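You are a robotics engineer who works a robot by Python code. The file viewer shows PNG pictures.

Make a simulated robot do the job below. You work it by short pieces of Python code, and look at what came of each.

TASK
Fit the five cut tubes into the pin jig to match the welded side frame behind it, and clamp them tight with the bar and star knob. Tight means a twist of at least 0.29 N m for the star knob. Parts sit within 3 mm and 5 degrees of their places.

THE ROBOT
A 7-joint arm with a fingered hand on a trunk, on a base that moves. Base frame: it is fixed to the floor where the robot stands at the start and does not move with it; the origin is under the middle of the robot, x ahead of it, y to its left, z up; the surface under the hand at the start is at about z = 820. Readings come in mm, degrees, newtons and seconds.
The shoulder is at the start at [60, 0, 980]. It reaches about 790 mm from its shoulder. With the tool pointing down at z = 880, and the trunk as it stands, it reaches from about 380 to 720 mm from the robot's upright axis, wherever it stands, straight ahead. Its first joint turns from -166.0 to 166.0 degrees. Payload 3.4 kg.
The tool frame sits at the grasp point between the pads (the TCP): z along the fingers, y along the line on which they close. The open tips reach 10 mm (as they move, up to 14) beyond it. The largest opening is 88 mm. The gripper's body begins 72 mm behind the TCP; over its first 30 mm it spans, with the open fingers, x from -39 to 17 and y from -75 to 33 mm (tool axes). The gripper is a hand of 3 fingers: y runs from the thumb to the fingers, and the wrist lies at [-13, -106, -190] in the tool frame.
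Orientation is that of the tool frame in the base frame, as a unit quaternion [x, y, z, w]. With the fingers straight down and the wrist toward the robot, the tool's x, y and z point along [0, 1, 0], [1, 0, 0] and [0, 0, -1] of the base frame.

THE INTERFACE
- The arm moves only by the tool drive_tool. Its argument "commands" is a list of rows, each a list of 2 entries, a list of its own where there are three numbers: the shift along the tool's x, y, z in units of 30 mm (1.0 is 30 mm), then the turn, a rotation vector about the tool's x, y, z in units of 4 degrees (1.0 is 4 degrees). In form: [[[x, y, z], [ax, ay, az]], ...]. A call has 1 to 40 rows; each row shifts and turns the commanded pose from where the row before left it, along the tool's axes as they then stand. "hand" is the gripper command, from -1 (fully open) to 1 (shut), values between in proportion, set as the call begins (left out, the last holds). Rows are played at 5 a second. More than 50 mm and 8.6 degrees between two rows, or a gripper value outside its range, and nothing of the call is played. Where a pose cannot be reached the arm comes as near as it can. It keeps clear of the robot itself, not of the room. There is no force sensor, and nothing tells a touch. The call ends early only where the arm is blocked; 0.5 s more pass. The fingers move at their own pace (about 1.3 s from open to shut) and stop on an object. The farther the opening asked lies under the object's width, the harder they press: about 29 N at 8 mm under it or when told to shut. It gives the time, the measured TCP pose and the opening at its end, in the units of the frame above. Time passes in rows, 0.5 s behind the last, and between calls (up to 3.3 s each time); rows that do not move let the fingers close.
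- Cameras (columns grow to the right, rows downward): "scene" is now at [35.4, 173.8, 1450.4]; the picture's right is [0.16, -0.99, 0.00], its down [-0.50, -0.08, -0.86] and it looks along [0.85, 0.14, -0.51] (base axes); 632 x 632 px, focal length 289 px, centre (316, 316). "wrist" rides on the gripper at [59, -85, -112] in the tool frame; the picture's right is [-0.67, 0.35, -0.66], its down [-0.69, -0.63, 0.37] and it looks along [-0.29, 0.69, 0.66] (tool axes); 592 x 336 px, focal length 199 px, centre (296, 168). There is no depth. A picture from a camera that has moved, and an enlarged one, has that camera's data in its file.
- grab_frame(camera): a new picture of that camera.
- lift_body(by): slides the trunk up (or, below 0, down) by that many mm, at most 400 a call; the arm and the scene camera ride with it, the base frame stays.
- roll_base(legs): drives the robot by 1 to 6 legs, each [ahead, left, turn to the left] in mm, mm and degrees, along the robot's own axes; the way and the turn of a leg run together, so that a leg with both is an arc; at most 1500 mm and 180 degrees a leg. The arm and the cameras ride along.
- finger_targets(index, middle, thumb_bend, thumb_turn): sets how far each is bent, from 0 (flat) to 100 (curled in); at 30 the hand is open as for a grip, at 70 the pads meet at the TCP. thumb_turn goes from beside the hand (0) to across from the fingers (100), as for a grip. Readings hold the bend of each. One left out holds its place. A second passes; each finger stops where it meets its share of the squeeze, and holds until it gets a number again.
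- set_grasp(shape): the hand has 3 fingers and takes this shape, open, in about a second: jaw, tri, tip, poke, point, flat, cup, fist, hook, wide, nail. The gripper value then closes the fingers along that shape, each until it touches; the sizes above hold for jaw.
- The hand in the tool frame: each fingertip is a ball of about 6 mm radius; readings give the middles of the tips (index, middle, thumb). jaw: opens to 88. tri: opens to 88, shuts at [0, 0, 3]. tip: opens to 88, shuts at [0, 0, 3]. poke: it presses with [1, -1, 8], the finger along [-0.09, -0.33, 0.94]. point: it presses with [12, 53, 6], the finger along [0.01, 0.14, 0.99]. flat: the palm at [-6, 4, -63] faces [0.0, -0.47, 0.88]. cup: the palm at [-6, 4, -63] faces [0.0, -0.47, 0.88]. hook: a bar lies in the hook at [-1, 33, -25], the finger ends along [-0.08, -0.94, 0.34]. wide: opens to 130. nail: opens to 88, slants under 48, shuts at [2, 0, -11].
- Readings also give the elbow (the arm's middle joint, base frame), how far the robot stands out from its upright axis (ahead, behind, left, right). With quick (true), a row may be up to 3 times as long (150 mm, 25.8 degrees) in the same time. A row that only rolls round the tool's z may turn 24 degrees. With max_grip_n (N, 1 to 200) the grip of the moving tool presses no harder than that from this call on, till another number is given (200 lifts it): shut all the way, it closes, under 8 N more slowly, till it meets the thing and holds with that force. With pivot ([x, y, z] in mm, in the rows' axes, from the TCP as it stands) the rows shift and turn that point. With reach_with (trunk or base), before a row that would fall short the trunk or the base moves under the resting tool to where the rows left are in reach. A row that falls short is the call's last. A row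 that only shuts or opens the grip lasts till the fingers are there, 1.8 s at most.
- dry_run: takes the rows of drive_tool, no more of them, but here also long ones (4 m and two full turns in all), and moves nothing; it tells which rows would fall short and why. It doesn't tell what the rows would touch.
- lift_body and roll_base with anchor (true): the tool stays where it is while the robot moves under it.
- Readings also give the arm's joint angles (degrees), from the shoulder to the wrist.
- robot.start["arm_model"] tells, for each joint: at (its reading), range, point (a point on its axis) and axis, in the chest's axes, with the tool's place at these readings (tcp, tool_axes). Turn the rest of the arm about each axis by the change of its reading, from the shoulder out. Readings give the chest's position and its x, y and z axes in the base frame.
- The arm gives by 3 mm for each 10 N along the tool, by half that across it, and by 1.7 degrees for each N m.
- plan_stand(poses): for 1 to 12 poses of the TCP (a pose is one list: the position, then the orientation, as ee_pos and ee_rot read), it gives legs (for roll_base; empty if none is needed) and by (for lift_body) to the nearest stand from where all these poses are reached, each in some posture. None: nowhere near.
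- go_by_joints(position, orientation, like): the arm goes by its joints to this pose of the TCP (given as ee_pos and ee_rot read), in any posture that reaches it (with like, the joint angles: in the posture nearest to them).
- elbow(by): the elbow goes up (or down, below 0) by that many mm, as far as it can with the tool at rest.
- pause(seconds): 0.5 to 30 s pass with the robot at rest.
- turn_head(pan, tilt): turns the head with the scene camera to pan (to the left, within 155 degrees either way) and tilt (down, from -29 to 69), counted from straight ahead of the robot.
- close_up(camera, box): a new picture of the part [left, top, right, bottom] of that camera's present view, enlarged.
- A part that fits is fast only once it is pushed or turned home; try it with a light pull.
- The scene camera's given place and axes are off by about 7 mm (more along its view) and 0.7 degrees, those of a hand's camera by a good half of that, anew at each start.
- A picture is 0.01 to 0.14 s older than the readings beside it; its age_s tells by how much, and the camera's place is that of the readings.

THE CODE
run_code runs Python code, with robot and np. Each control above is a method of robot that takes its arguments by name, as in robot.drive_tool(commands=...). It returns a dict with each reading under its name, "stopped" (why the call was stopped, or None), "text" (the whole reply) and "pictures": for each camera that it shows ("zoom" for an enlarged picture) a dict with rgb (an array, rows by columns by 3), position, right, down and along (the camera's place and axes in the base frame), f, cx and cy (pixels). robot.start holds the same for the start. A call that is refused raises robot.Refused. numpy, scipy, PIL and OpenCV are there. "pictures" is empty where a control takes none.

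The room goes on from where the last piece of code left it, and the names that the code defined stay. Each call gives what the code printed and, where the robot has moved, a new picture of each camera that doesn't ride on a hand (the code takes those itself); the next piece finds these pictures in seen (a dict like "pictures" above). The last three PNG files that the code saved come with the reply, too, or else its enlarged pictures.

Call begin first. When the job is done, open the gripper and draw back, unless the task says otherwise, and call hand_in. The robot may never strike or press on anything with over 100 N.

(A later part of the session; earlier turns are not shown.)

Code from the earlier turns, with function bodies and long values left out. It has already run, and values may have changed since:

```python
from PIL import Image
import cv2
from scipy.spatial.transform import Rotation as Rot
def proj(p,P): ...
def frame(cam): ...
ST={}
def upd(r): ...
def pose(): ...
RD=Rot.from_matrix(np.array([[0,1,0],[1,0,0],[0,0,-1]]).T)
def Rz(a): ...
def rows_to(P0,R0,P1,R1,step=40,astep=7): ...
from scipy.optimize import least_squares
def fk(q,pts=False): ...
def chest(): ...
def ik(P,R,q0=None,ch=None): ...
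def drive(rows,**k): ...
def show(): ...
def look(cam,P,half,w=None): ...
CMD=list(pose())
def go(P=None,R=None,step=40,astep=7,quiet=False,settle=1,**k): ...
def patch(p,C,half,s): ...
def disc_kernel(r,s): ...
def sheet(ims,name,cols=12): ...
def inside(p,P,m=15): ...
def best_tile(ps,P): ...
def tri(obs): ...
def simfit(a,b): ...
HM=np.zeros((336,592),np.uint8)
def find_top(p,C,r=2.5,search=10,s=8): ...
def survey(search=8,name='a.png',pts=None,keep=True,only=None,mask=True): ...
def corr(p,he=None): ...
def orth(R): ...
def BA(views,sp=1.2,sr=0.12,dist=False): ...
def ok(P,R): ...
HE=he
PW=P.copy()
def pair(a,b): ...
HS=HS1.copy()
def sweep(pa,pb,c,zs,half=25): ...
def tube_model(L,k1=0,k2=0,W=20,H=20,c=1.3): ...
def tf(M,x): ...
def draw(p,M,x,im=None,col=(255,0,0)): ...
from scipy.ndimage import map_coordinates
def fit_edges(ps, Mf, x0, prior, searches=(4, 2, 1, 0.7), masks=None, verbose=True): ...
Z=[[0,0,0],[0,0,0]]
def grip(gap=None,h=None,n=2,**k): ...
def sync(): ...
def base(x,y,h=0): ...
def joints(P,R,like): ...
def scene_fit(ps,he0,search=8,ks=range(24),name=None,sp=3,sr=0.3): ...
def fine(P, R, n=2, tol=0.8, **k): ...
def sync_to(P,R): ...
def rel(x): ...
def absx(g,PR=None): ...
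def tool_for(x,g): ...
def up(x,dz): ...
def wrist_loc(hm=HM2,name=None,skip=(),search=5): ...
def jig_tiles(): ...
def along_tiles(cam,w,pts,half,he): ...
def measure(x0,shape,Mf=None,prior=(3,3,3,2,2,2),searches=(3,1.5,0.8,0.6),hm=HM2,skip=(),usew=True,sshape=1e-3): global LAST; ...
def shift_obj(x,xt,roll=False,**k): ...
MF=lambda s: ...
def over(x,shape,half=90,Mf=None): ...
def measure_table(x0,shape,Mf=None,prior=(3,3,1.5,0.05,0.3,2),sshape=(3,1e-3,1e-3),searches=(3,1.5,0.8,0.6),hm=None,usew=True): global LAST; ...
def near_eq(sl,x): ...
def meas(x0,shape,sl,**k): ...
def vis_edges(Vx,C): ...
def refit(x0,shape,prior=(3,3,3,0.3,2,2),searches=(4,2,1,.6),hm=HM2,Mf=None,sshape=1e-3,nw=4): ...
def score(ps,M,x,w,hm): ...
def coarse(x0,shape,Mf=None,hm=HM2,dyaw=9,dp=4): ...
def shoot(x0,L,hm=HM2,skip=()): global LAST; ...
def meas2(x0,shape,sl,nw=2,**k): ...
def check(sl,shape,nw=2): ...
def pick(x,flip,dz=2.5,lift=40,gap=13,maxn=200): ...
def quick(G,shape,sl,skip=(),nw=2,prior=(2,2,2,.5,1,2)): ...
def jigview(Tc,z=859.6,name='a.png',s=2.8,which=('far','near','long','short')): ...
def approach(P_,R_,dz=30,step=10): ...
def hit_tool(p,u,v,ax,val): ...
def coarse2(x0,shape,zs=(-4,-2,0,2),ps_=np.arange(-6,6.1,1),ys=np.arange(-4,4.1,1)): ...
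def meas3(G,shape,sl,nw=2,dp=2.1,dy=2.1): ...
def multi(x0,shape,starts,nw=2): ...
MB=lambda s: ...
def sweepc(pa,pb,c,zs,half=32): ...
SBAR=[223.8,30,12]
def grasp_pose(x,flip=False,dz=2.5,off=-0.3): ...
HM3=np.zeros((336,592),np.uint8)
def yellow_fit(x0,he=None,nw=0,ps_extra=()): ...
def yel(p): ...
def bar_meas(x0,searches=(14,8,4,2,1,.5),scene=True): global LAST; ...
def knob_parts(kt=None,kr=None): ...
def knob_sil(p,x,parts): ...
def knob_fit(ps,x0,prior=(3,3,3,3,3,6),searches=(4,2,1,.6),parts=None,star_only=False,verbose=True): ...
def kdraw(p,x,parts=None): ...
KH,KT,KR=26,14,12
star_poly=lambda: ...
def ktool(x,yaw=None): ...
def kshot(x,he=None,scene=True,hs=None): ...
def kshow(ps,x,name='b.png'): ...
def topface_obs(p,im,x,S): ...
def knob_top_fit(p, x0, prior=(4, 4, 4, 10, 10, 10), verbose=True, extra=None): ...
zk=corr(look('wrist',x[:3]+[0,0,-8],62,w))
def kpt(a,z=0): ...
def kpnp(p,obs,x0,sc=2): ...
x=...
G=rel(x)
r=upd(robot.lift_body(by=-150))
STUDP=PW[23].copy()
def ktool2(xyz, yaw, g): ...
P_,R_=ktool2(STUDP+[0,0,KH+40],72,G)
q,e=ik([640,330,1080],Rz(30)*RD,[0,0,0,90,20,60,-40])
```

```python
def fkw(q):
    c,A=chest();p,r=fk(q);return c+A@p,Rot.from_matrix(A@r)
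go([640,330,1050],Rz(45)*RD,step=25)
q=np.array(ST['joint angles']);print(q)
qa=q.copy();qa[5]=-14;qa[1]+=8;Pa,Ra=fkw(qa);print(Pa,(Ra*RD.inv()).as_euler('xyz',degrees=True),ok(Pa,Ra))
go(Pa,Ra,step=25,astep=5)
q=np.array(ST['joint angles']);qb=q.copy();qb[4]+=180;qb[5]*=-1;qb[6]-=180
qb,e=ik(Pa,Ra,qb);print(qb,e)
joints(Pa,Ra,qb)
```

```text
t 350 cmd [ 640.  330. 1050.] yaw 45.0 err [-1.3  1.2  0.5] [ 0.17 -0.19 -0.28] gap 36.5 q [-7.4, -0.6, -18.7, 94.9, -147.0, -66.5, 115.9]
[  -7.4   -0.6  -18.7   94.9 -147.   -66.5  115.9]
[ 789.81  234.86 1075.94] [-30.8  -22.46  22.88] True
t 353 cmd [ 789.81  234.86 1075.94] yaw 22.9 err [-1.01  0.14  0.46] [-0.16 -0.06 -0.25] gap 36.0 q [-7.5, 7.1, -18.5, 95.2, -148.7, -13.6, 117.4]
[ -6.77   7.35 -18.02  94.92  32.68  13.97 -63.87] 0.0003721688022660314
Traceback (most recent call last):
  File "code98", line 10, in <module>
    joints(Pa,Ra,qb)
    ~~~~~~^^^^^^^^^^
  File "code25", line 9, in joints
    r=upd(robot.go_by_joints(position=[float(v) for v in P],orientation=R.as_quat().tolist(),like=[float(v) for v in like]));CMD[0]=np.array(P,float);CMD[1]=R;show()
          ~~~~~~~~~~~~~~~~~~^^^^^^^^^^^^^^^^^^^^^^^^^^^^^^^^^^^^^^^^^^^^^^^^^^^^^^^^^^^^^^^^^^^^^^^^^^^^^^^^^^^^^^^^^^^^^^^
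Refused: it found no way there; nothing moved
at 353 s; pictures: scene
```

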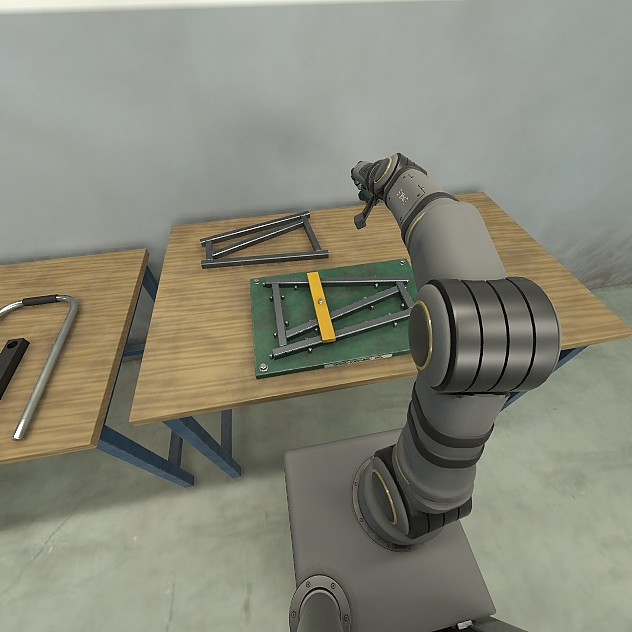

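```python
def follow(qs,**k):
    rows=[];P0,R0=CMD
    Pf,Rf=fkw(qs[0]);dP=P0-Pf
    for q in qs[1:]:
        P,R=fkw(q);P=P+dP;rows+=rows_to(P0,R0,P,R,30,6);P0,R0=P,R
    r=drive(rows+[Z],**k);CMD[0]=P0;CMD[1]=R0;show()
def lin(a,b,n): return [a+(b-a)*t for t in np.linspace(0,1,n+1)]
q=np.array(ST['joint angles']);q1=q.copy();q1[5]=18
follow(lin(q,q1,8))
q=np.array(ST['joint angles'])
if q[5]>5:
    q2=q.copy();q2[6]=q[6]-(20-q[4]);q2[4]=20
    print([fkw(t)[0] for t in lin(q,q2,4)])
    follow(lin(q,q2,24))
```

```text
t 355.2 P [ 807.6  173.3 1177. ] rel [-51.59 -44.52  19.04] gap 36.4 q [-0.8, 7.0, -11.4, 94.8, -147.4, 18.2, 115.5] base [172.8, 310.2, 0.4]
[array([ 808.01,  172.05, 1177.2 ]), array([ 788.83,  146.11, 1140.38]), array([ 773.46,  153.43, 1095.2 ]), array([ 769.42,  189.02, 1064.29]), array([ 778.55,  235.05, 1062.11])]
t 360.7 P [ 779.   237.9 1061.3] rel [-28.21 -17.94  21.69] gap 36.4 q [18.9, 7.1, 10.5, 94.7, 10.4, 17.7, -44.2] base [172.8, 310.2, 0.4]
at 361 s; pictures: scene
```

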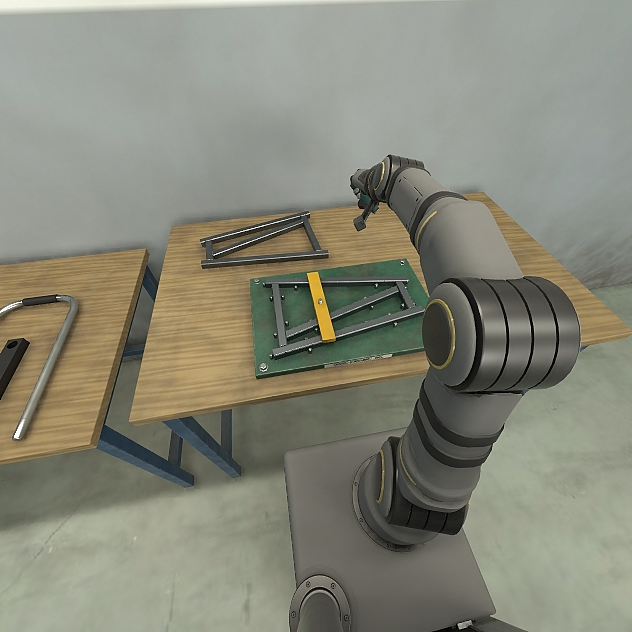

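```python
go([660,350,1020],Rz(30)*RD,step=25,astep=5)
def arc(da,dz=0,C=None,astep=6,settle=1,quiet=False,**k):
    # turn the commanded pose about the upright axis through C
    C=STUDP if C is None else C
    n=max(1,int(np.ceil(abs(da)/astep)));P0,R0=CMD;rows=[]
    for i in range(n):
        D=Rz(da/n);P1=C+D.apply(P0-C)+[0,0,dz/n];R1=D*R0;rows+=rows_to(P0,R0,P1,R1,50,8.5);P0,R0=P1,R1
    r=drive(rows+[Z]*settle,**k);CMD[0]=P0;CMD[1]=R0;Pm,Rm=pose()
    if not quiet: print('yaw %.1f'%yaw_of(R0),'err',Pm-P0,np.degrees((Rm*R0.inv()).as_rotvec()),'gap',ST['finger_gap'],'q',ST['joint angles'])
    return r
def yaw_of(R): return (R*RD.inv()).as_euler('xyz',degrees=True)[2]
P_,R_=ktool2(STUDP+[0,0,KH+25],72,G);go(P_+[0,0,30],R_,step=20,astep=5);go(P_,R_,step=10)
for i in range(4): arc(-36)
for i in range(4): arc(36)
print(ST['fingertips'])
```

```text
t 363 cmd [ 660.  350. 1020.] yaw 30.0 err [-2.4  0.3  2. ] [-0.06 -0.1  -0.26] gap 36.8 q [18.0, -1.9, 13.0, 101.6, 26.4, 51.3, -45.7]
t 365 cmd [656.63 368.89 959.59] yaw 72.0 err [0.77 0.81 2.31] [-0.15  0.19 -0.19] gap 36.6 q [19.1, 15.4, 14.3, 92.3, 35.1, 68.7, -88.7]
t 367 cmd [656.63 368.89 929.59] yaw 72.0 err [0.27 1.81 1.71] [-0.15  0.19 -0.19] gap 36.3 q [19.3, 17.0, 14.4, 95.8, 35.9, 64.6, -91.8]
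yaw 36.0 err [0.35 1.52 1.51] [-0.1   0.09 -0.  ] gap 36.7 q [15.2, 4.1, 12.5, 111.8, 35.3, 40.0, -60.9]
yaw -0.0 err [0.89 2.45 0.71] [-0.19  0.02  0.16] gap 36.7 q [10.0, -1.4, 17.4, 117.9, -7.9, 26.9, 13.9]
yaw -36.0 err [-0.31  1.51  1.61] [-0.02 -0.16  0.  ] gap 36.7 q [4.7, 4.3, 23.3, 112.0, -42.9, 48.3, 79.7]
yaw -72.0 err [-0.18  1.74  1.81] [ 0.01 -0.16 -0.17] gap 36.7 q [-3.4, 17.7, 21.8, 95.9, -44.8, 76.9, 111.6]
yaw -36.0 err [0.59 1.01 2.61] [-0.22 -0.01 -0.15] gap 36.7 q [3.6, 4.6, 22.3, 111.6, -43.1, 48.7, 79.8]
yaw -0.0 err [-0.21  0.15  1.51] [-0.02 -0.14 -0.16] gap 36.5 q [9.1, -1.4, 16.2, 118.0, -7.5, 26.7, 13.6]
yaw 36.0 err [0.85 2.52 0.91] [ 0.    0.04 -0.36] gap 36.4 q [13.0, 4.1, 10.4, 112.0, 35.8, 39.6, -61.0]
yaw 72.0 err [0.87 1.01 2.71] [-0.2  -0.15 -0.06] gap 36.4 q [17.0, 16.6, 11.9, 96.2, 36.7, 64.5, -92.5]
[[4.1, 21.7, 3.3], [-9.1, 23.9, 2.6], [-0.5, -27.7, 2.4]]
at 381 s; pictures: scene
```

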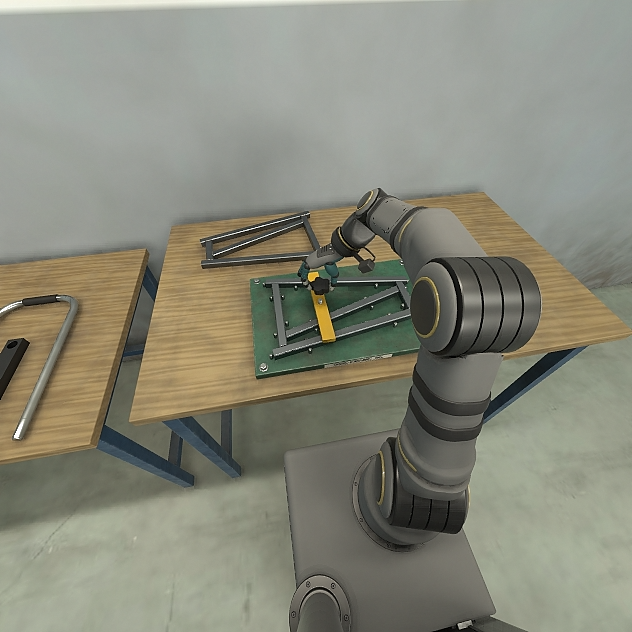

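```python
CMD[0]=CMD[0]+[0.4,1.5,1.7]   # remove my bookkeeping offset
def scene_loc():
    T=jig_tiles();return scene_fit(T,HS,search=5,sp=1.5,sr=0.15)
def kmeas(x0,prior=(2,2,2,2,2,4),searches=(2.5,1.5,.8,.5),scene=True,loc=True,show_=True):
    global KL
    hw=wrist_loc(HM3) if loc else HE; hs=scene_loc() if (scene and loc) else HS
    ps=kshot(np.array(x0),hw,scene,hs);x=knob_fit(ps,x0,prior=prior,searches=searches)
    if show_: kshow(ps,x)
    KL=ps
    R=Rot.from_euler('xyz',x[3:6],degrees=True);b=x[:3]+R.apply([0,0,-KH])
    print('bottom-stud',b-STUDP,'axis tilt',np.degrees(R.apply([0,0,1])[:2]),'yaw',x[5],'rel',rel(x)[0]);return x
x=kmeas(absx(G))
```

```text
wrist [5, 7, 9, 10] shift [-0.07 -0.19 -0.29] [-0.    0.04 -0.07] rms 0.07
mean pin offset [0.03 0.36 0.  ]
scene 8 [-2.27  1.7  -6.53] [-1.16  0.07  0.74] rms 0.16222990013777713
knob [660.26 369.08 935.62   1.65   1.32  76.21] sd [0.06 0.05 0.07 0.17 0.29 0.17] n [44, 94] inl 0.92
bottom-stud [ 0.82  0.04 26.08] axis tilt [1.92 0.89] yaw 76.21185103601448 rel [-2.83  0.07 -3.36]
at 381 s; pictures: b.png
```

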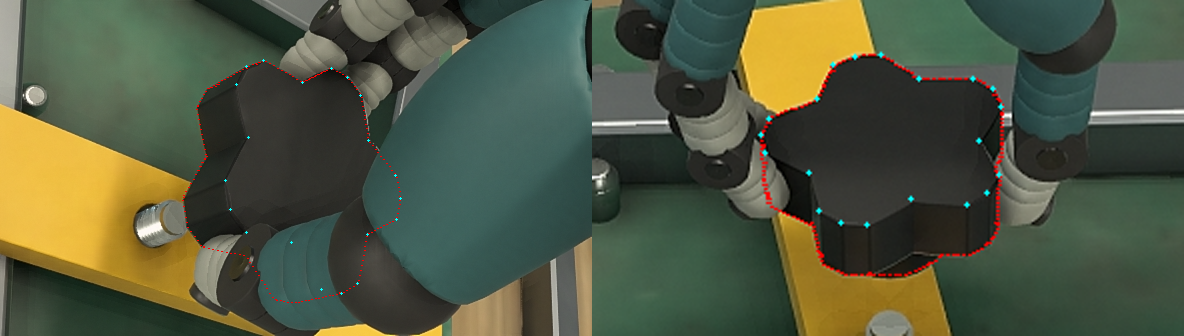

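```python
def knob_fit(ps,x0,prior=(3,3,3,3,3,6),searches=(4,2,1,.6),parts=None,star_only=False,verbose=True):
    parts=parts or knob_parts();x=np.array(x0,float);x0=x.copy();prior=np.array(prior,float)
    ims=[cv2.GaussianBlur(np.asarray(p['rgb']).astype(np.float32),(0,0),0.7) for p in ps]
    for S in searches:
        obs=[]
        for p,im in zip(ps,ims):
            h,wd=im.shape[:2]
            sc=p['f']/((x[:3]-p['position'])@p['along']);o=np.linspace(-S,S,41)
            def smp(G): return np.stack([map_coordinates(im[...,c],[G[...,1]-.5,G[...,0]-.5],order=1,mode='nearest') for c in range(3)],-1)
            def dark(c): return (c.max(2)<100)&(c.max(2)-c.min(2)<38)&(c[...,0]>c[...,2]-4)
            Q,U,N=knob_sil(p,x,parts)
            if len(Q):
                Gp=U[:,None]+N[:,None]*(o*sc)[None,:,None]
                g=(smp(Gp+N[:,None])-smp(Gp-N[:,None])).max(2);inn=smp(Gp-N[:,None]*4);out=smp(Gp+N[:,None]*4)
                good=dark(inn)&((((out.max(2)-out.min(2))>0.25*out.max(2))&(out[...,1]>out[...,2]+8))|((out.min(2)>95)&(Q[:,2:3]>-.1)&(h!=632)))
                g=g*good*(1-.3*abs(o/S));j=g.argmax(1);gm=g[np.arange(len(j)),j];k=(gm>12)&(j>0)&(j<40)
                if k.any(): obs.append((p,Q[k],Gp[np.arange(len(j)),j][k],N[k],sc,np.minimum(gm[k]/30,1)))
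            if S<=1.6:
                Q,U,N=topface_obs(p,im,x,S);k=(U[:,0]>8)&(U[:,0]<wd-8)&(U[:,1]>8)&(U[:,1]<h-8)
                if h!=632: k&=Q[:,1]>-6
                Q,U,N=Q[k],U[k],N[k];Gp=U[:,None]+N[:,None]*(o*sc)[None,:,None];Tn=np.c_[N[:,1],-N[:,0]][:,None]
                g=sum(smp(Gp-N[:,None]+Tn*t)-smp(Gp+N[:,None]+Tn*t) for t in(-2,0,2))[...,2]/3
                g=g*dark(smp(Gp-N[:,None]*4))*dark(smp(Gp+N[:,None]*4))*(1-.3*abs(o/S));j=g.argmax(1);gm=g[np.arange(len(j)),j];k=(gm>4)&(j>0)&(j<40)
                if k.any(): obs.append((p,Q[k],Gp[np.arange(len(j)),j][k],N[k],sc,np.minimum(gm[k]/10,1)))
        def res(x): return np.concatenate([((proj(p,tf(Q,x))-Gp)*N).sum(1)/sc*wt/max(.2,S/5) for p,Q,Gp,N,sc,wt in obs])
        for it in range(4):
            r0=res(x);wt=1/np.sqrt(1+r0**2);s=least_squares(lambda y:np.r_[res(y)*wt,(y-x0)/prior],x,x_scale=np.minimum(prior,1),max_nfev=8);x=s.x
    r0=res(x)
    if verbose: print('knob',x,'sd',np.sqrt(np.diag(np.linalg.inv(s.jac.T@s.jac))),'n',[len(o[1]) for o in obs],'inl %.2f'%(abs(r0)<1.5).mean())
    return x
for pp in (KL[:1],KL[1:],KL):
    y=knob_fit(pp,x,prior=(2,2,2,3,3,4),searches=(2,1.5,.8,.5))
x=y;kshow(KL,x)
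```

```text
knob [660.79 369.56 934.82   1.39  -1.29  77.43] sd [0.2  0.22 0.34 0.22 0.37 0.25] n [50, 51] inl 0.92
knob [658.26 369.23 937.4    1.21   0.86  76.64] sd [0.57 0.11 0.6  0.12 0.16 0.12] n [92, 88] inl 0.94
knob [660.27 368.97 935.42   1.16   0.63  76.63] sd [0.05 0.03 0.06 0.1  0.14 0.11] n [45, 49, 94, 86] inl 0.90
at 381 s; pictures: b.png
```

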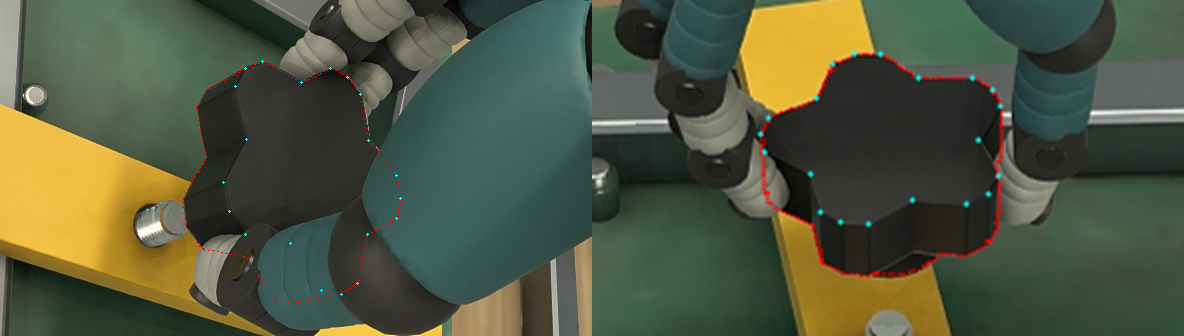

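```python
x[4]=0.2;G=rel(x);xt=np.r_[STUDP+[0,0,KH+2],0,0,x[5]]
shift_obj(x,xt,roll=True,step=5)
x=kmeas(absx(G),searches=(2,1.5,.8,.5))
```

```text
t 382 cmd [655.39 370.04 907.38] yaw 72.0 err [ 0.41 -0.34 -0.38] [ 0.07  0.07 -0.31] gap 36.4 q [17.7, 17.5, 12.2, 99.7, 38.5, 60.6, -96.7]
wrist [5, 7, 9, 10] shift [-0.77 -0.26 -0.52] [ 0.02  0.06 -0.  ] rms 0.15
mean pin offset [-0.01  0.41  0.  ]
scene 7 [-2.11  2.06 -6.42] [-1.13  0.06  0.75] rms 0.11997581079937142
knob [658.91 367.54 912.5   -0.35   0.76  76.51] sd [0.05 0.02 0.06 0.1  0.13 0.11] n [63, 50, 94, 111] inl 0.94
bottom-stud [ 0.42 -1.46  2.95] axis tilt [-0.17  0.82] yaw 76.51055530174388 rel [-3.63 -1.04 -5.51]
at 382 s; pictures: scene, b.png
```

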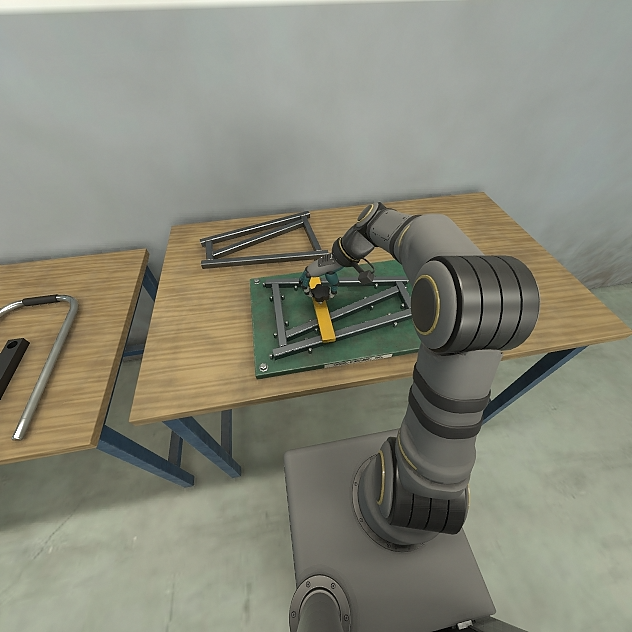

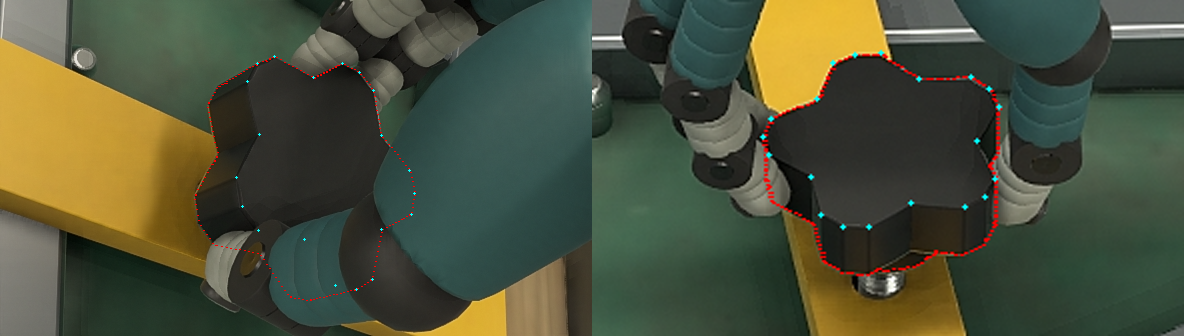

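```python
G=rel(x)
go(CMD[0]+[-0.35,1.25,-1.5],quiet=True)
x=kmeas(absx(G),searches=(2,1.5,.8,.5));G=rel(x)
for i in range(2):
    go(CMD[0]+[0,0,-2],quiet=True)
    x=kmeas(absx(G),searches=(2,1.5,.8,.5));G=rel(x);print(CMD[0],pose()[0])
```

```text
wrist [5, 9, 10] shift [-0.2  -0.6   0.29] [-0.02  0.01  0.01] rms 0.06
mean pin offset [-0.02  0.37  0.  ]
scene 7 [-2.24  1.59 -6.46] [-1.17  0.07  0.74] rms 0.1570125603106153
knob [658.83 369.16 910.73  -0.23   0.72  76.63] sd [0.05 0.02 0.06 0.1  0.13 0.1 ] n [65, 48, 96, 101] inl 0.94
bottom-stud [0.29 0.19 1.18] axis tilt [-0.05  0.75] yaw 76.63300921046014 rel [-3.9  -1.47 -5.04]
wrist [5, 9, 10] shift [-0.54 -0.45  0.06] [-0.03  0.03  0.02] rms 0.06
mean pin offset [-0.02  0.46  0.  ]
scene 7 [-1.88  1.5  -6.45] [-1.17  0.05  0.73] rms 0.0900431739617239
knob [658.32 368.71 908.95  -0.07   0.68  76.47] sd [0.05 0.02 0.06 0.1  0.13 0.11] n [55, 49, 101, 103] inl 0.93
bottom-stud [-0.28 -0.23 -0.61] axis tilt [0.09 0.68] yaw 76.47200546712901 rel [-3.01 -2.35 -3.66]
[655.04 371.29 903.88] [656.2 371.9 905.3]
wrist [5, 9, 10] shift [ 0.14 -0.31 -0.09] [-0.04  0.02 -0.03] rms 0.08
mean pin offset [0.02 0.43 0.  ]
scene 6 [-2.24  1.87 -6.51] [-1.14  0.08  0.75] rms 0.08307137047453238
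knob [657.74 368.51 906.94  -0.97   0.83  76.08] sd [0.06 0.02 0.07 0.11 0.13 0.11] n [46, 48, 102, 107] inl 0.91
bottom-stud [-0.49 -0.59 -2.61] axis tilt [-0.74  1.04] yaw 76.08302859878897 rel [-3.37 -2.75 -4.46]
[655.04 371.29 901.88] [655.4 372.2 902.5]
at 384 s; pictures: scene, b.png
```

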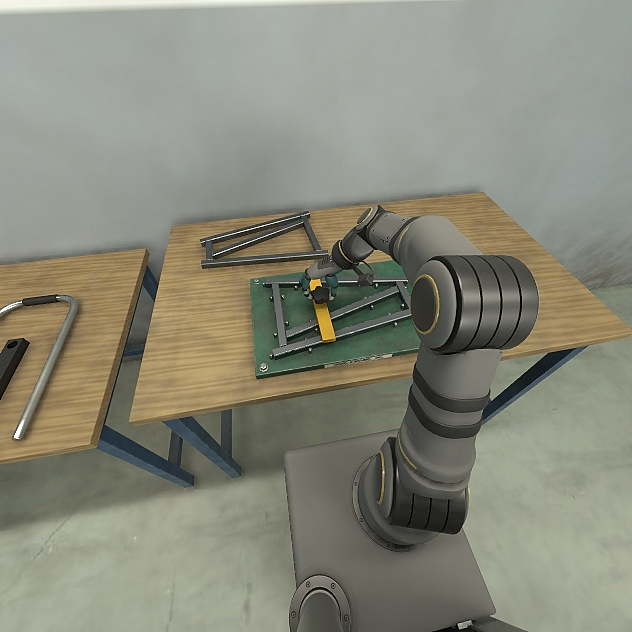

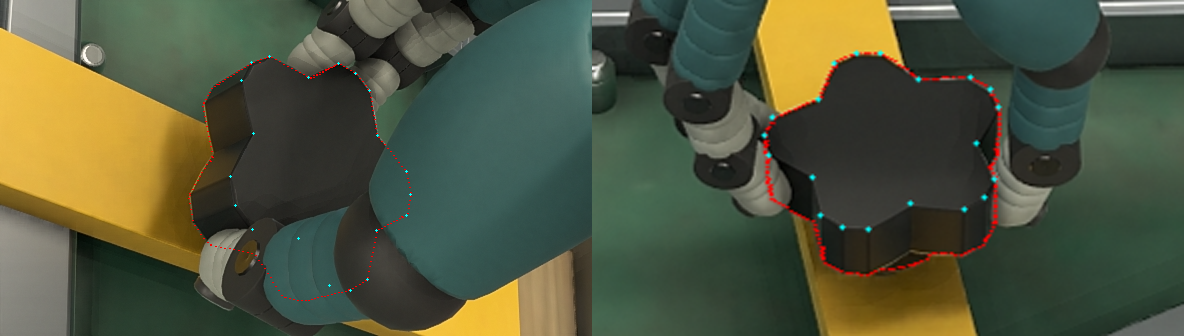

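```python
import io,contextlib
def kq(x0,**k):
    buf=io.StringIO()
    with contextlib.redirect_stdout(buf): x=kmeas(x0,searches=(2,1.5,.8,.5),**k)
    print(buf.getvalue().strip().split('\n')[-1],'| cmd z %.1f'%CMD[0][2]);return x
for i in range(2):
    go(CMD[0]+[0.15,0,-1.5],quiet=True)
    x=kq(absx(G));G=rel(x)
```

```text
bottom-stud [-0.15 -0.2  -4.01] axis tilt [-0.17  0.86] yaw 76.12079184972316 rel [-4.47 -2.91 -4.86] | cmd z 900.4
bottom-stud [-0.16 -0.09 -4.02] axis tilt [-0.22  0.72] yaw 76.2465300566015 rel [-4.47 -2.64 -5.24] | cmd z 898.9
at 385 s; pictures: scene, b.png
```

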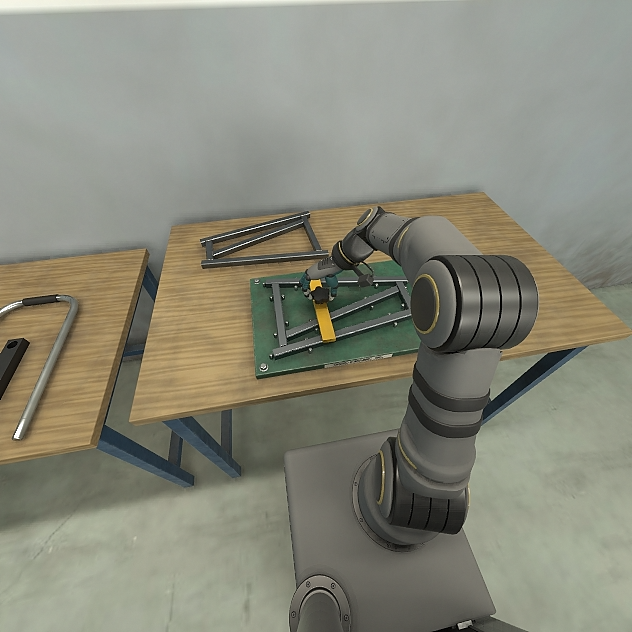

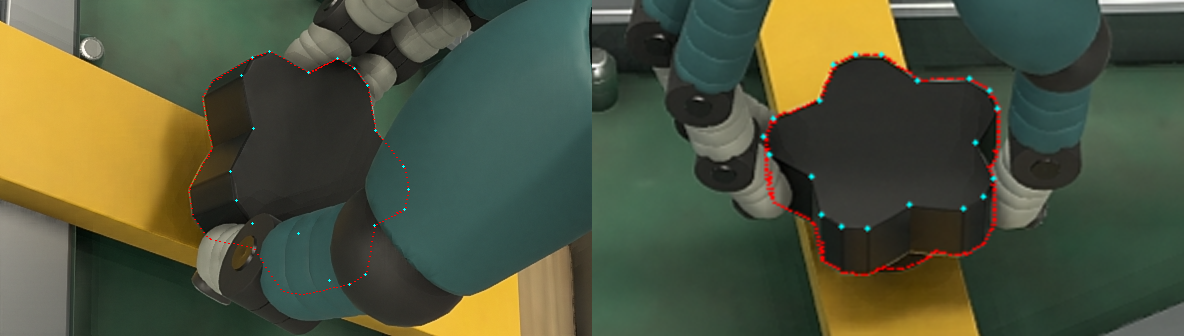

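```python
arc(-72,-0.3,astep=5);print(ST['fingertips'])
x=kq(absx(G),scene=False);G=rel(x)
arc(-72,-0.3,astep=5);print(ST['fingertips'])
x=kq(absx(G));G=rel(x)
```

```text
yaw 0.0 err [-0.2   1.38  1.42] [-0.18 -0.5   0.16] gap 36.9 q [-0.1, 1.5, 8.2, 121.2, -16.0, 20.7, 21.3]
[[4.1, 21.7, 3.3], [-9.1, 23.9, 2.6], [0.6, -27.5, 2.0]]
bottom-stud [ 0.34 -0.05 -4.89] axis tilt [0.12 0.22] yaw 6.105319716146381 rel [-5.24 -0.89 -4.65] | cmd z 898.6
yaw -72.0 err [ 0.26 -0.48  1.52] [-0.43 -0.28 -0.06] gap 36.9 q [-12.8, 20.2, 10.6, 97.6, -43.7, 72.7, 112.7]
[[5.8, 22.3, 3.5], [-9.1, 23.9, 2.6], [1.7, -26.9, 2.1]]
bottom-stud [ 0.02 -0.32 -4.85] axis tilt [-0.46  0.59] yaw -67.64237928688524 rel [-4.19 -2.   -4.93] | cmd z 898.3
at 392 s; pictures: scene, b.png
```

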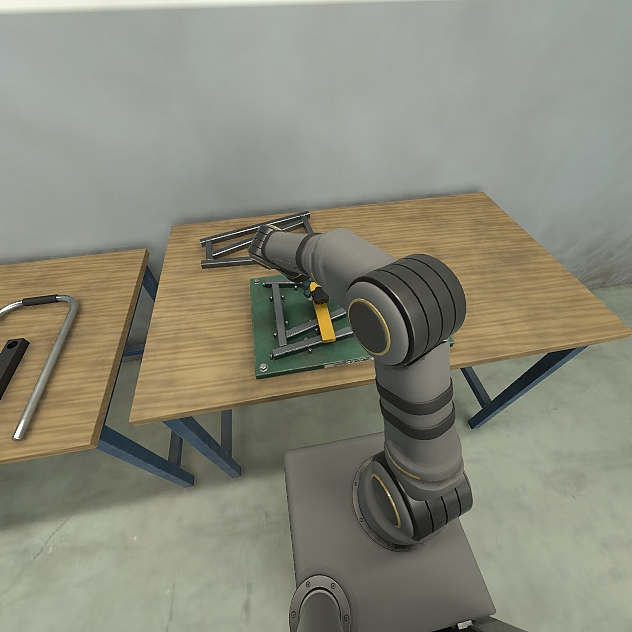

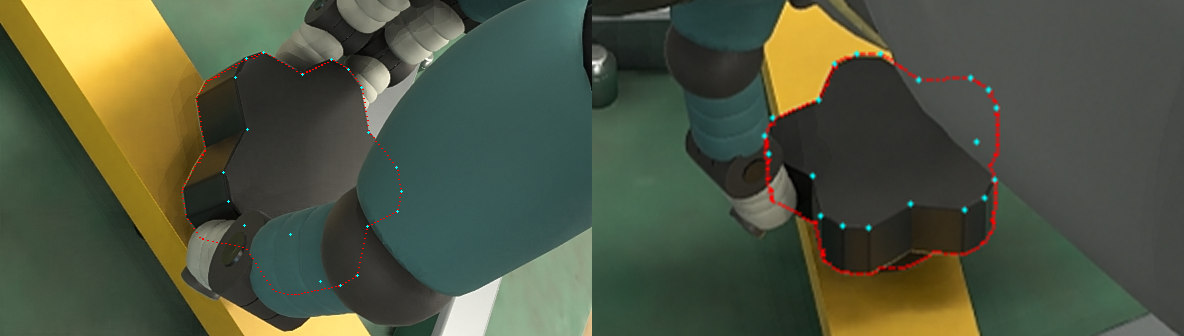

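```python
go(CMD[0]+[0,0,3.5],step=2,quiet=True)
x=kq(x);
go(CMD[0]+[0,0,-2.3],step=2,quiet=True)
x=kq(x);G=rel(x)
```

```text
bottom-stud [ 0.16 -0.28 -4.86] axis tilt [-0.49  0.68] yaw -67.69255082775581 rel [-3.95 -1.07 -4.5 ] | cmd z 901.8
bottom-stud [ 0.17 -0.3  -4.87] axis tilt [-0.54  0.64] yaw -67.66155529090021 rel [-4.23 -1.2  -4.9 ] | cmd z 899.5
at 394 s; pictures: scene, b.png
```

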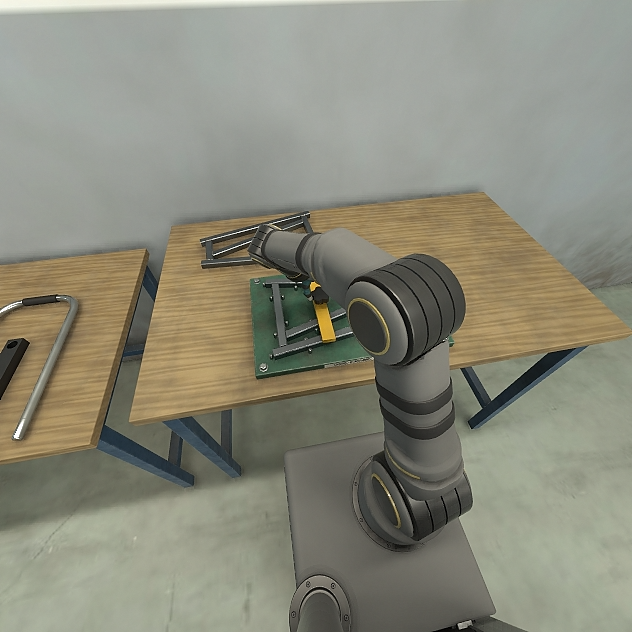

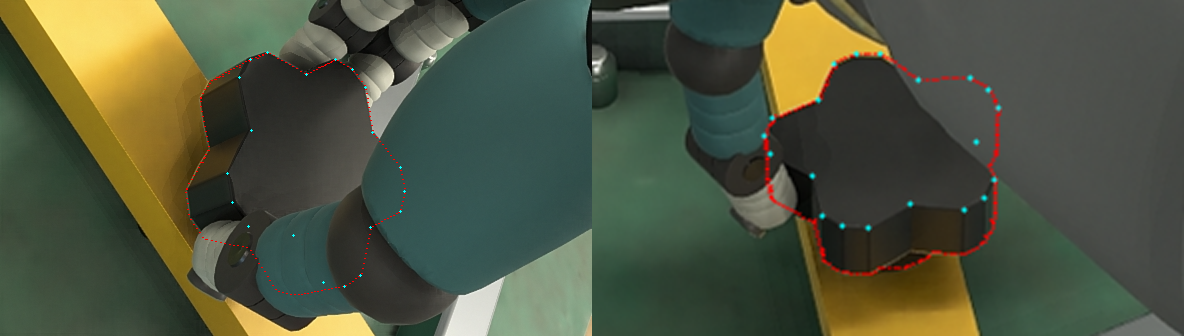

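```python
def place(yaw,ztop,off=(-1.5,0,-4.5)):
    R=Rz(yaw)*RD;return np.array([STUDP[0],STUDP[1],ztop])-R.apply(off),R
def swing(yaw,ztop,off=(-1.5,0,-4.5)):
    y0=yaw_of(CMD[1]);go(*place(y0,ztop,off),quiet=True,settle=0);arc(yaw-y0,astep=8,quiet=True)
grip(66,n=4)
zt=x[2]
for dyaw in (36,18):
    swing(-67.7+72+dyaw,zt)
    grip(33,n=5)
    x0=x.copy();x0[5]=-67.7+72;y=kq(x0,scene=False);print(rel(y)[0])
    grip(66,n=4)
```

```text
gap 67.2 tips [[6.2, 39.7, 2.7], [-9.6, 38.0, 2.8], [0.6, -39.2, 2.3]] [40.0, 41.0, 39.0, 98.0]
gap 37.0 tips [[5.2, 22.5, 2.4], [-10.2, 24.2, 3.4], [0.9, -27.1, 1.9]] [55.0, 54.0, 54.0, 100.0]
bottom-stud [ 0.33  0.47 -4.99] axis tilt [-0.18 -0.3 ] yaw 4.630383919350919 rel [-1.89 -0.77 -3.87] | cmd z 900.2
[-1.89 -0.77 -3.87]
gap 66.0 tips [[4.7, 38.2, 3.0], [-10.4, 39.3, 3.8], [0.6, -39.3, 2.1]] [40.0, 40.0, 40.0, 99.0]
gap 38.1 tips [[4.9, 24.4, 3.2], [-9.9, 25.1, 2.7], [-0.1, -27.3, 1.5]] [54.0, 52.0, 54.0, 100.0]
bottom-stud [ 0.84  0.13 -5.66] axis tilt [-0.29 -0.19] yaw 3.0473578200308684 rel [-4.15 -0.01 -3.78] | cmd z 900.2
[-4.15 -0.01 -3.78]
gap 66.7 tips [[5.6, 38.4, 1.7], [-9.8, 39.0, 3.6], [-0.1, -39.6, 2.6]] [40.0, 40.0, 39.0, 99.0]
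at 410 s; pictures: scene, b.png
```

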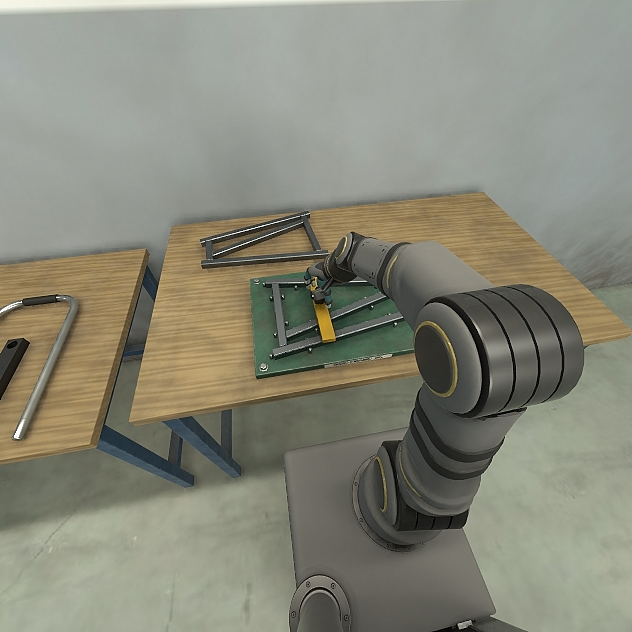

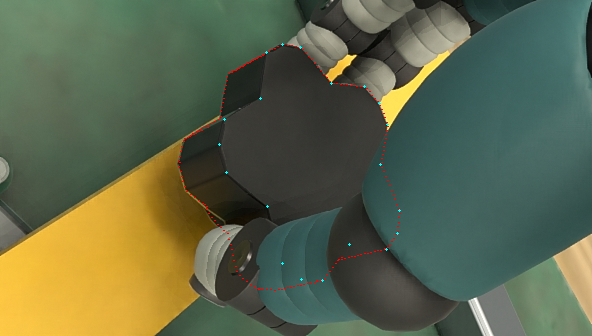

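```python
KY=4.3;ZT=904.7;TURN=144
def kread(yaw_guess,ztop,**k):
    x0=np.r_[STUDP[:2],ztop,0,0,yaw_guess]
    return kq(x0,prior=(1,1,1.5,.7,.7,6),**k)
def stroke(a0=94,da=180,pitch=1.5):
    global KY,ZT,TURN
    swing(a0,ZT)
    y=kread(KY,ZT);KY=y[5];ZT=y[2]
    grip(33,n=5)
    arc(-da,-pitch*da/360,astep=7);KY=(KY-da+180)%360-180;ZT-=pitch*da/360;TURN+=da
    grip(64,n=3)
for i in range(3): stroke()
swing(94,ZT);y=kread(KY,ZT);print(KY,ZT,TURN)
```

```text
bottom-stud [-0.07 -0.09 -4.8 ] axis tilt [-0.37  0.3 ] yaw 2.91208931479685 rel [-0.83 -1.6  -4.25] | cmd z 900.2
gap 37.1 tips [[5.3, 23.3, 2.2], [-10.7, 23.9, 3.3], [0.1, -28.0, 2.1]] [54.0, 54.0, 54.0, 100.0]
yaw -86.0 err [ 0.84 -1.54 -0.15] [-0.11 -0.23  0.13] gap 37.5 q [-15.5, 24.6, 7.4, 90.7, -38.6, 81.0, 120.6]
gap 63.9 tips [[4.6, 37.8, 2.9], [-8.7, 38.3, 3.3], [-0.2, -39.2, 2.7]] [41.0, 41.0, 41.0, 99.0]
bottom-stud [-0.06 -0.22 -5.41] axis tilt [-0.51  0.7 ] yaw -175.60016600042323 rel [-3.38 -1.65 -4.52] | cmd z 899.5
gap 37.3 tips [[4.9, 23.7, 3.5], [-9.5, 24.5, 2.9], [0.2, -28.1, 3.1]] [54.0, 53.0, 54.0, 100.0]
yaw -86.0 err [ 0.64 -0.64  1.64] [-0.56 -0.25  0.01] gap 37.2 q [-17.1, 24.8, 5.7, 90.5, -38.3, 81.0, 120.6]
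gap 64.2 tips [[5.2, 38.2, 2.8], [-8.8, 38.0, 3.0], [-0.2, -38.9, 1.9]] [41.0, 41.0, 41.0, 99.0]
bottom-stud [-0.17 -0.04 -6.07] axis tilt [-0.34  0.17] yaw 4.339229626403875 rel [-0.12 -1.56 -2.48] | cmd z 898.9
gap 37.8 tips [[4.7, 24.3, 3.4], [-10.3, 23.9, 2.6], [0.4, -28.1, 2.3]] [54.0, 54.0, 54.0, 100.0]
yaw -86.0 err [-0.76  0.66  3.56] [-0.11 -0.12  0.36] gap 36.8 q [-15.2, 24.5, 7.9, 90.8, -38.7, 81.1, 120.4]
gap 64.3 tips [[5.3, 37.4, 2.8], [-8.9, 38.4, 3.5], [0.6, -39.7, 3.0]] [41.0, 41.0, 40.0, 99.0]
bottom-stud [ 0.1  -0.21 -7.03] axis tilt [-0.31  0.94] yaw -175.07799135818544 rel [-1.35 -1.17 -2.82] | cmd z 898.2
-175.66077037359614 902.7384791504264 684
at 459 s; pictures: scene, b.png
```

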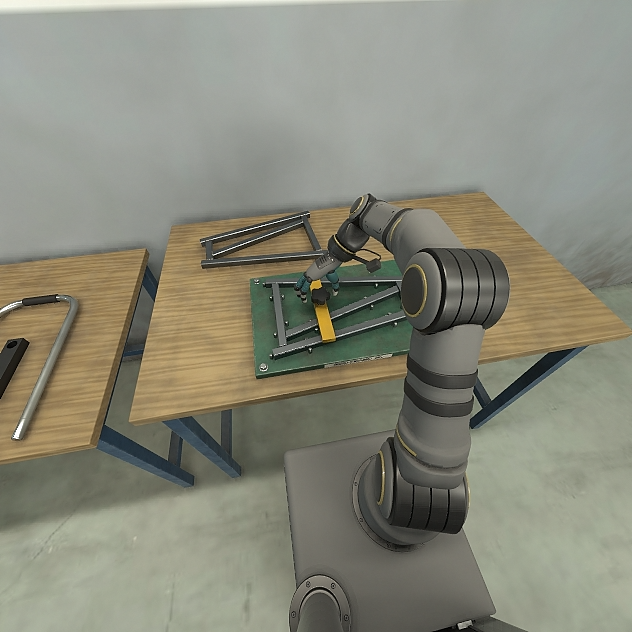

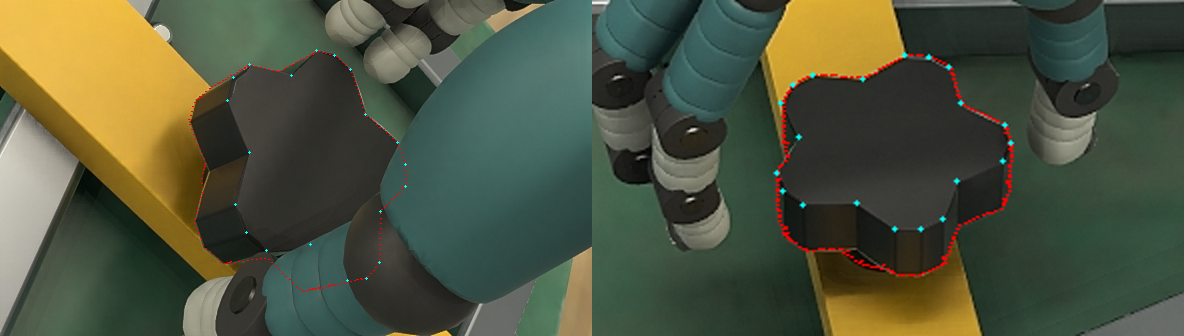

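```python
for i in range(5):
    stroke()
    if ST['stopped']: break
swing(94,ZT);y=kread(KY,ZT);print(KY,ZT,TURN)
```

```text
bottom-stud [ 0.05 -0.18 -6.95] axis tilt [-0.32  0.78] yaw -175.07754865063848 rel [-1.24 -1.71 -3.29] | cmd z 898.2
gap 36.3 tips [[5.6, 22.0, 2.4], [-8.7, 22.8, 3.8], [0.2, -29.7, 1.9]] [55.0, 55.0, 54.0, 100.0]
yaw -86.0 err [-0.56 -0.34  2.31] [-0.34 -0.01  0.59] gap 37.1 q [-16.6, 24.6, 6.2, 90.9, -38.5, 80.7, 120.1]
gap 65.6 tips [[5.3, 38.2, 2.5], [-9.6, 38.6, 3.3], [0.0, -39.4, 2.6]] [41.0, 40.0, 39.0, 99.0]
bottom-stud [-0.16 -0.02 -7.65] axis tilt [-0.42  0.23] yaw 6.8673081489523655 rel [-0.18 -3.1   0.61] | cmd z 897.4
gap 37.5 tips [[4.6, 21.5, 3.5], [-9.3, 22.3, 3.2], [-0.1, -29.0, 2.5]] [56.0, 55.0, 52.0, 100.0]
yaw -86.0 err [ 0.44 -0.34  4.2 ] [-0.35  0.1   0.7 ] gap 37.3 q [-15.9, 24.8, 7.2, 90.4, -38.7, 81.3, 120.0]
gap 64.3 tips [[5.0, 38.0, 3.7], [-9.4, 38.4, 2.6], [-0.2, -38.9, 2.0]] [41.0, 41.0, 41.0, 99.0]
bottom-stud [-0.02 -0.23 -8.56] axis tilt [-0.25  0.54] yaw -172.23230902602864 rel [ 1.22 -2.96  0.61] | cmd z 896.7
gap 36.8 tips [[4.9, 23.2, 4.0], [-10.0, 23.6, 3.4], [-0.1, -26.6, 2.2]] [54.0, 55.0, 55.0, 100.0]
yaw -86.0 err [0.14 1.06 4.29] [-0.7   0.32  0.7 ] gap 37.5 q [-17.2, 24.9, 5.8, 90.3, -38.2, 81.3, 119.7]
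gap 63.9 tips [[4.6, 37.7, 2.5], [-9.1, 38.4, 2.9], [0.2, -39.0, 3.2]] [41.0, 41.0, 41.0, 99.0]
t 502 cmd [660.06 368.74 895.75] yaw -86.0 err [0.64 4.56 4.05] [-0.47  0.21  0.93] gap 63.9 q [-17.3, 25.2, 6.0, 89.8, -38.2, 81.3, 119.7]
bottom-stud [-0.05  0.07 -9.15] axis tilt [-0.4   0.37] yaw 10.34797395061872 rel [ 0.13 -3.13 -0.69] | cmd z 895.8
gap 36.9 tips [[4.8, 21.8, 3.3], [-9.5, 20.8, 2.6], [0.2, -29.2, 2.5]] [56.0, 56.0, 51.0, 100.0]
yaw -86.0 err [-1.26 -0.84  4.6 ] [-0.23  0.11  0.93] gap 37.0 q [-16.0, 24.7, 6.9, 90.7, -38.5, 80.9, 119.8]
gap 65.2 tips [[5.4, 37.5, 3.1], [-8.9, 37.6, 2.7], [0.6, -39.5, 2.6]] [41.0, 41.0, 40.0, 99.0]
t 518 cmd [660.06 368.74 895.16] yaw -86.0 err [1.64 4.06 4.64] [0.11 0.12 1.04] gap 65.2 q [-16.2, 24.9, 7.1, 90.2, -38.4, 80.9, 119.9]
bottom-stud [ -0.07  -0.15 -10.01] axis tilt [-0.3  0.5] yaw -170.65474063506042 rel [ 3.16 -3.42  2.16] | cmd z 895.2
gap 36.1 tips [[5.2, 21.9, 3.4], [-9.4, 20.7, 2.9], [-0.2, -30.6, 2.0]] [56.0, 57.0, 52.0, 100.0]
yaw -86.0 err [10.24  3.66  7.09] [ 0.02 -0.57  2.31] gap 35.5 q [-16.8, 25.0, 6.2, 89.7, -38.9, 79.9, 118.8]
gap 63.9 tips [[5.3, 38.6, 2.2], [-8.9, 38.5, 2.1], [-0.2, -37.9, 3.4]] [41.0, 41.0, 40.0, 99.0]
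t 534 cmd [660.06 368.74 894.3 ] yaw -86.0 err [2.54 5.86 7.  ] [ 0.   -0.11  1.39] gap 63.9 q [-16.9, 24.9, 6.3, 90.1, -38.2, 80.8, 119.4]
bottom-stud [ -0.12  -0.64 -10.74] axis tilt [ 0.99 -0.28] yaw 0.8312518957024883 rel [ 0.61 -5.29  1.42] | cmd z 894.3
9.34525936493958 898.8024725528359 1584
at 539 s; pictures: scene, b.png
```

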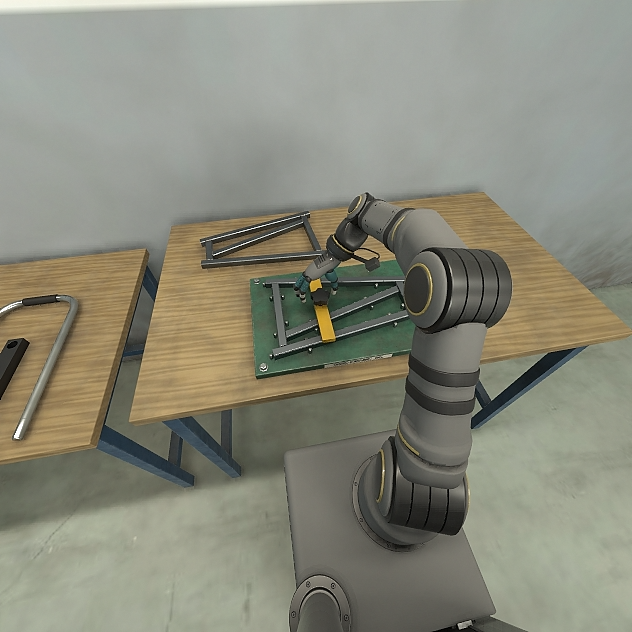

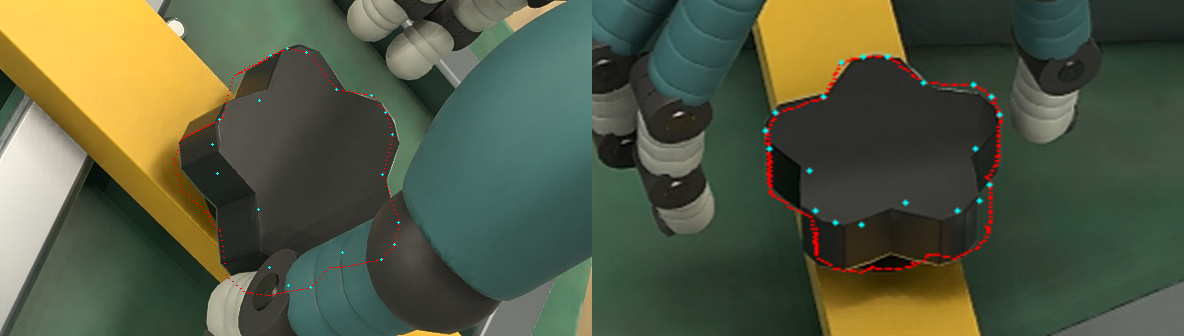

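```python
sync()
go(CMD[0]+[0,0,45],step=15)
def kfull(ztop,scene=True):
    hw=wrist_loc(HM|HM3);hs=scene_loc();ps=kshot(np.r_[STUDP[:2],ztop],hw,scene,hs);c=[]
    for a in range(0,72,4):
        x0=np.r_[STUDP[:2],ztop,0,0,a];e=0
        for p in ps:
            Q,U,N=knob_sil(p,x0,knob_parts());im=np.asarray(p['rgb']).astype(float).max(2);sc=p['f']/((x0[:3]-p['position'])@p['along'])
            A=(U-N*sc*1.2).astype(int);B=(U+N*sc*1.2).astype(int);h,wd=im.shape
            e+=np.clip(im[B[:,1].clip(0,h-1),B[:,0].clip(0,wd-1)]-im[A[:,1].clip(0,h-1),A[:,0].clip(0,wd-1)],0,50).mean()
        c.append((e,a))
    a=max(c)[1];x=knob_fit(ps,np.r_[STUDP[:2],ztop,0,0,a],prior=(1,1,1.5,.5,.5,6),searches=(2,1.5,.8,.5));kshow(ps,x,'c.png')
    print('knob top',x[:3]-STUDP,'yaw',x[5]%72);return x
xk=kfull(898.5)
sl=np.array([PW[23,0],PW[23,1],865.6,0,0,180.28])
s=corr(frame('scene'),HS);z=corr(look('scene',STUDP,60,s),HS);Image.fromarray(draw(z,MB(SBAR),np.array([658.9,369.2,865.3,0,0,180.24]))).save('a.png')
```

```text
t 540 cmd [659.  373.2 945.2] yaw 95.3 err [-1.6  1.1  1.4] [-0.11 -0.01 -0.  ] gap 63.9 q [19.7, 25.5, 18.7, 81.8, 28.9, 80.3, -104.0]
wrist [5, 7, 9, 10] shift [-0.83 -0.48  0.18] [0.03 0.03 0.1 ] rms 0.09
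mean pin offset [0.03 0.5  0.  ]
scene 8 [-2.87  1.97 -7.13] [-1.13  0.14  0.72] rms 1.014703642197214
knob [658.55 368.64 899.21  -0.31   0.25  65.55] sd [0.03 0.02 0.04 0.1  0.09 0.07] n [108, 47, 187, 120] inl 0.92
knob top [-0.02  0.01 15.65] yaw 65.5469567824968
at 540 s; pictures: scene, c.png, a.png
```

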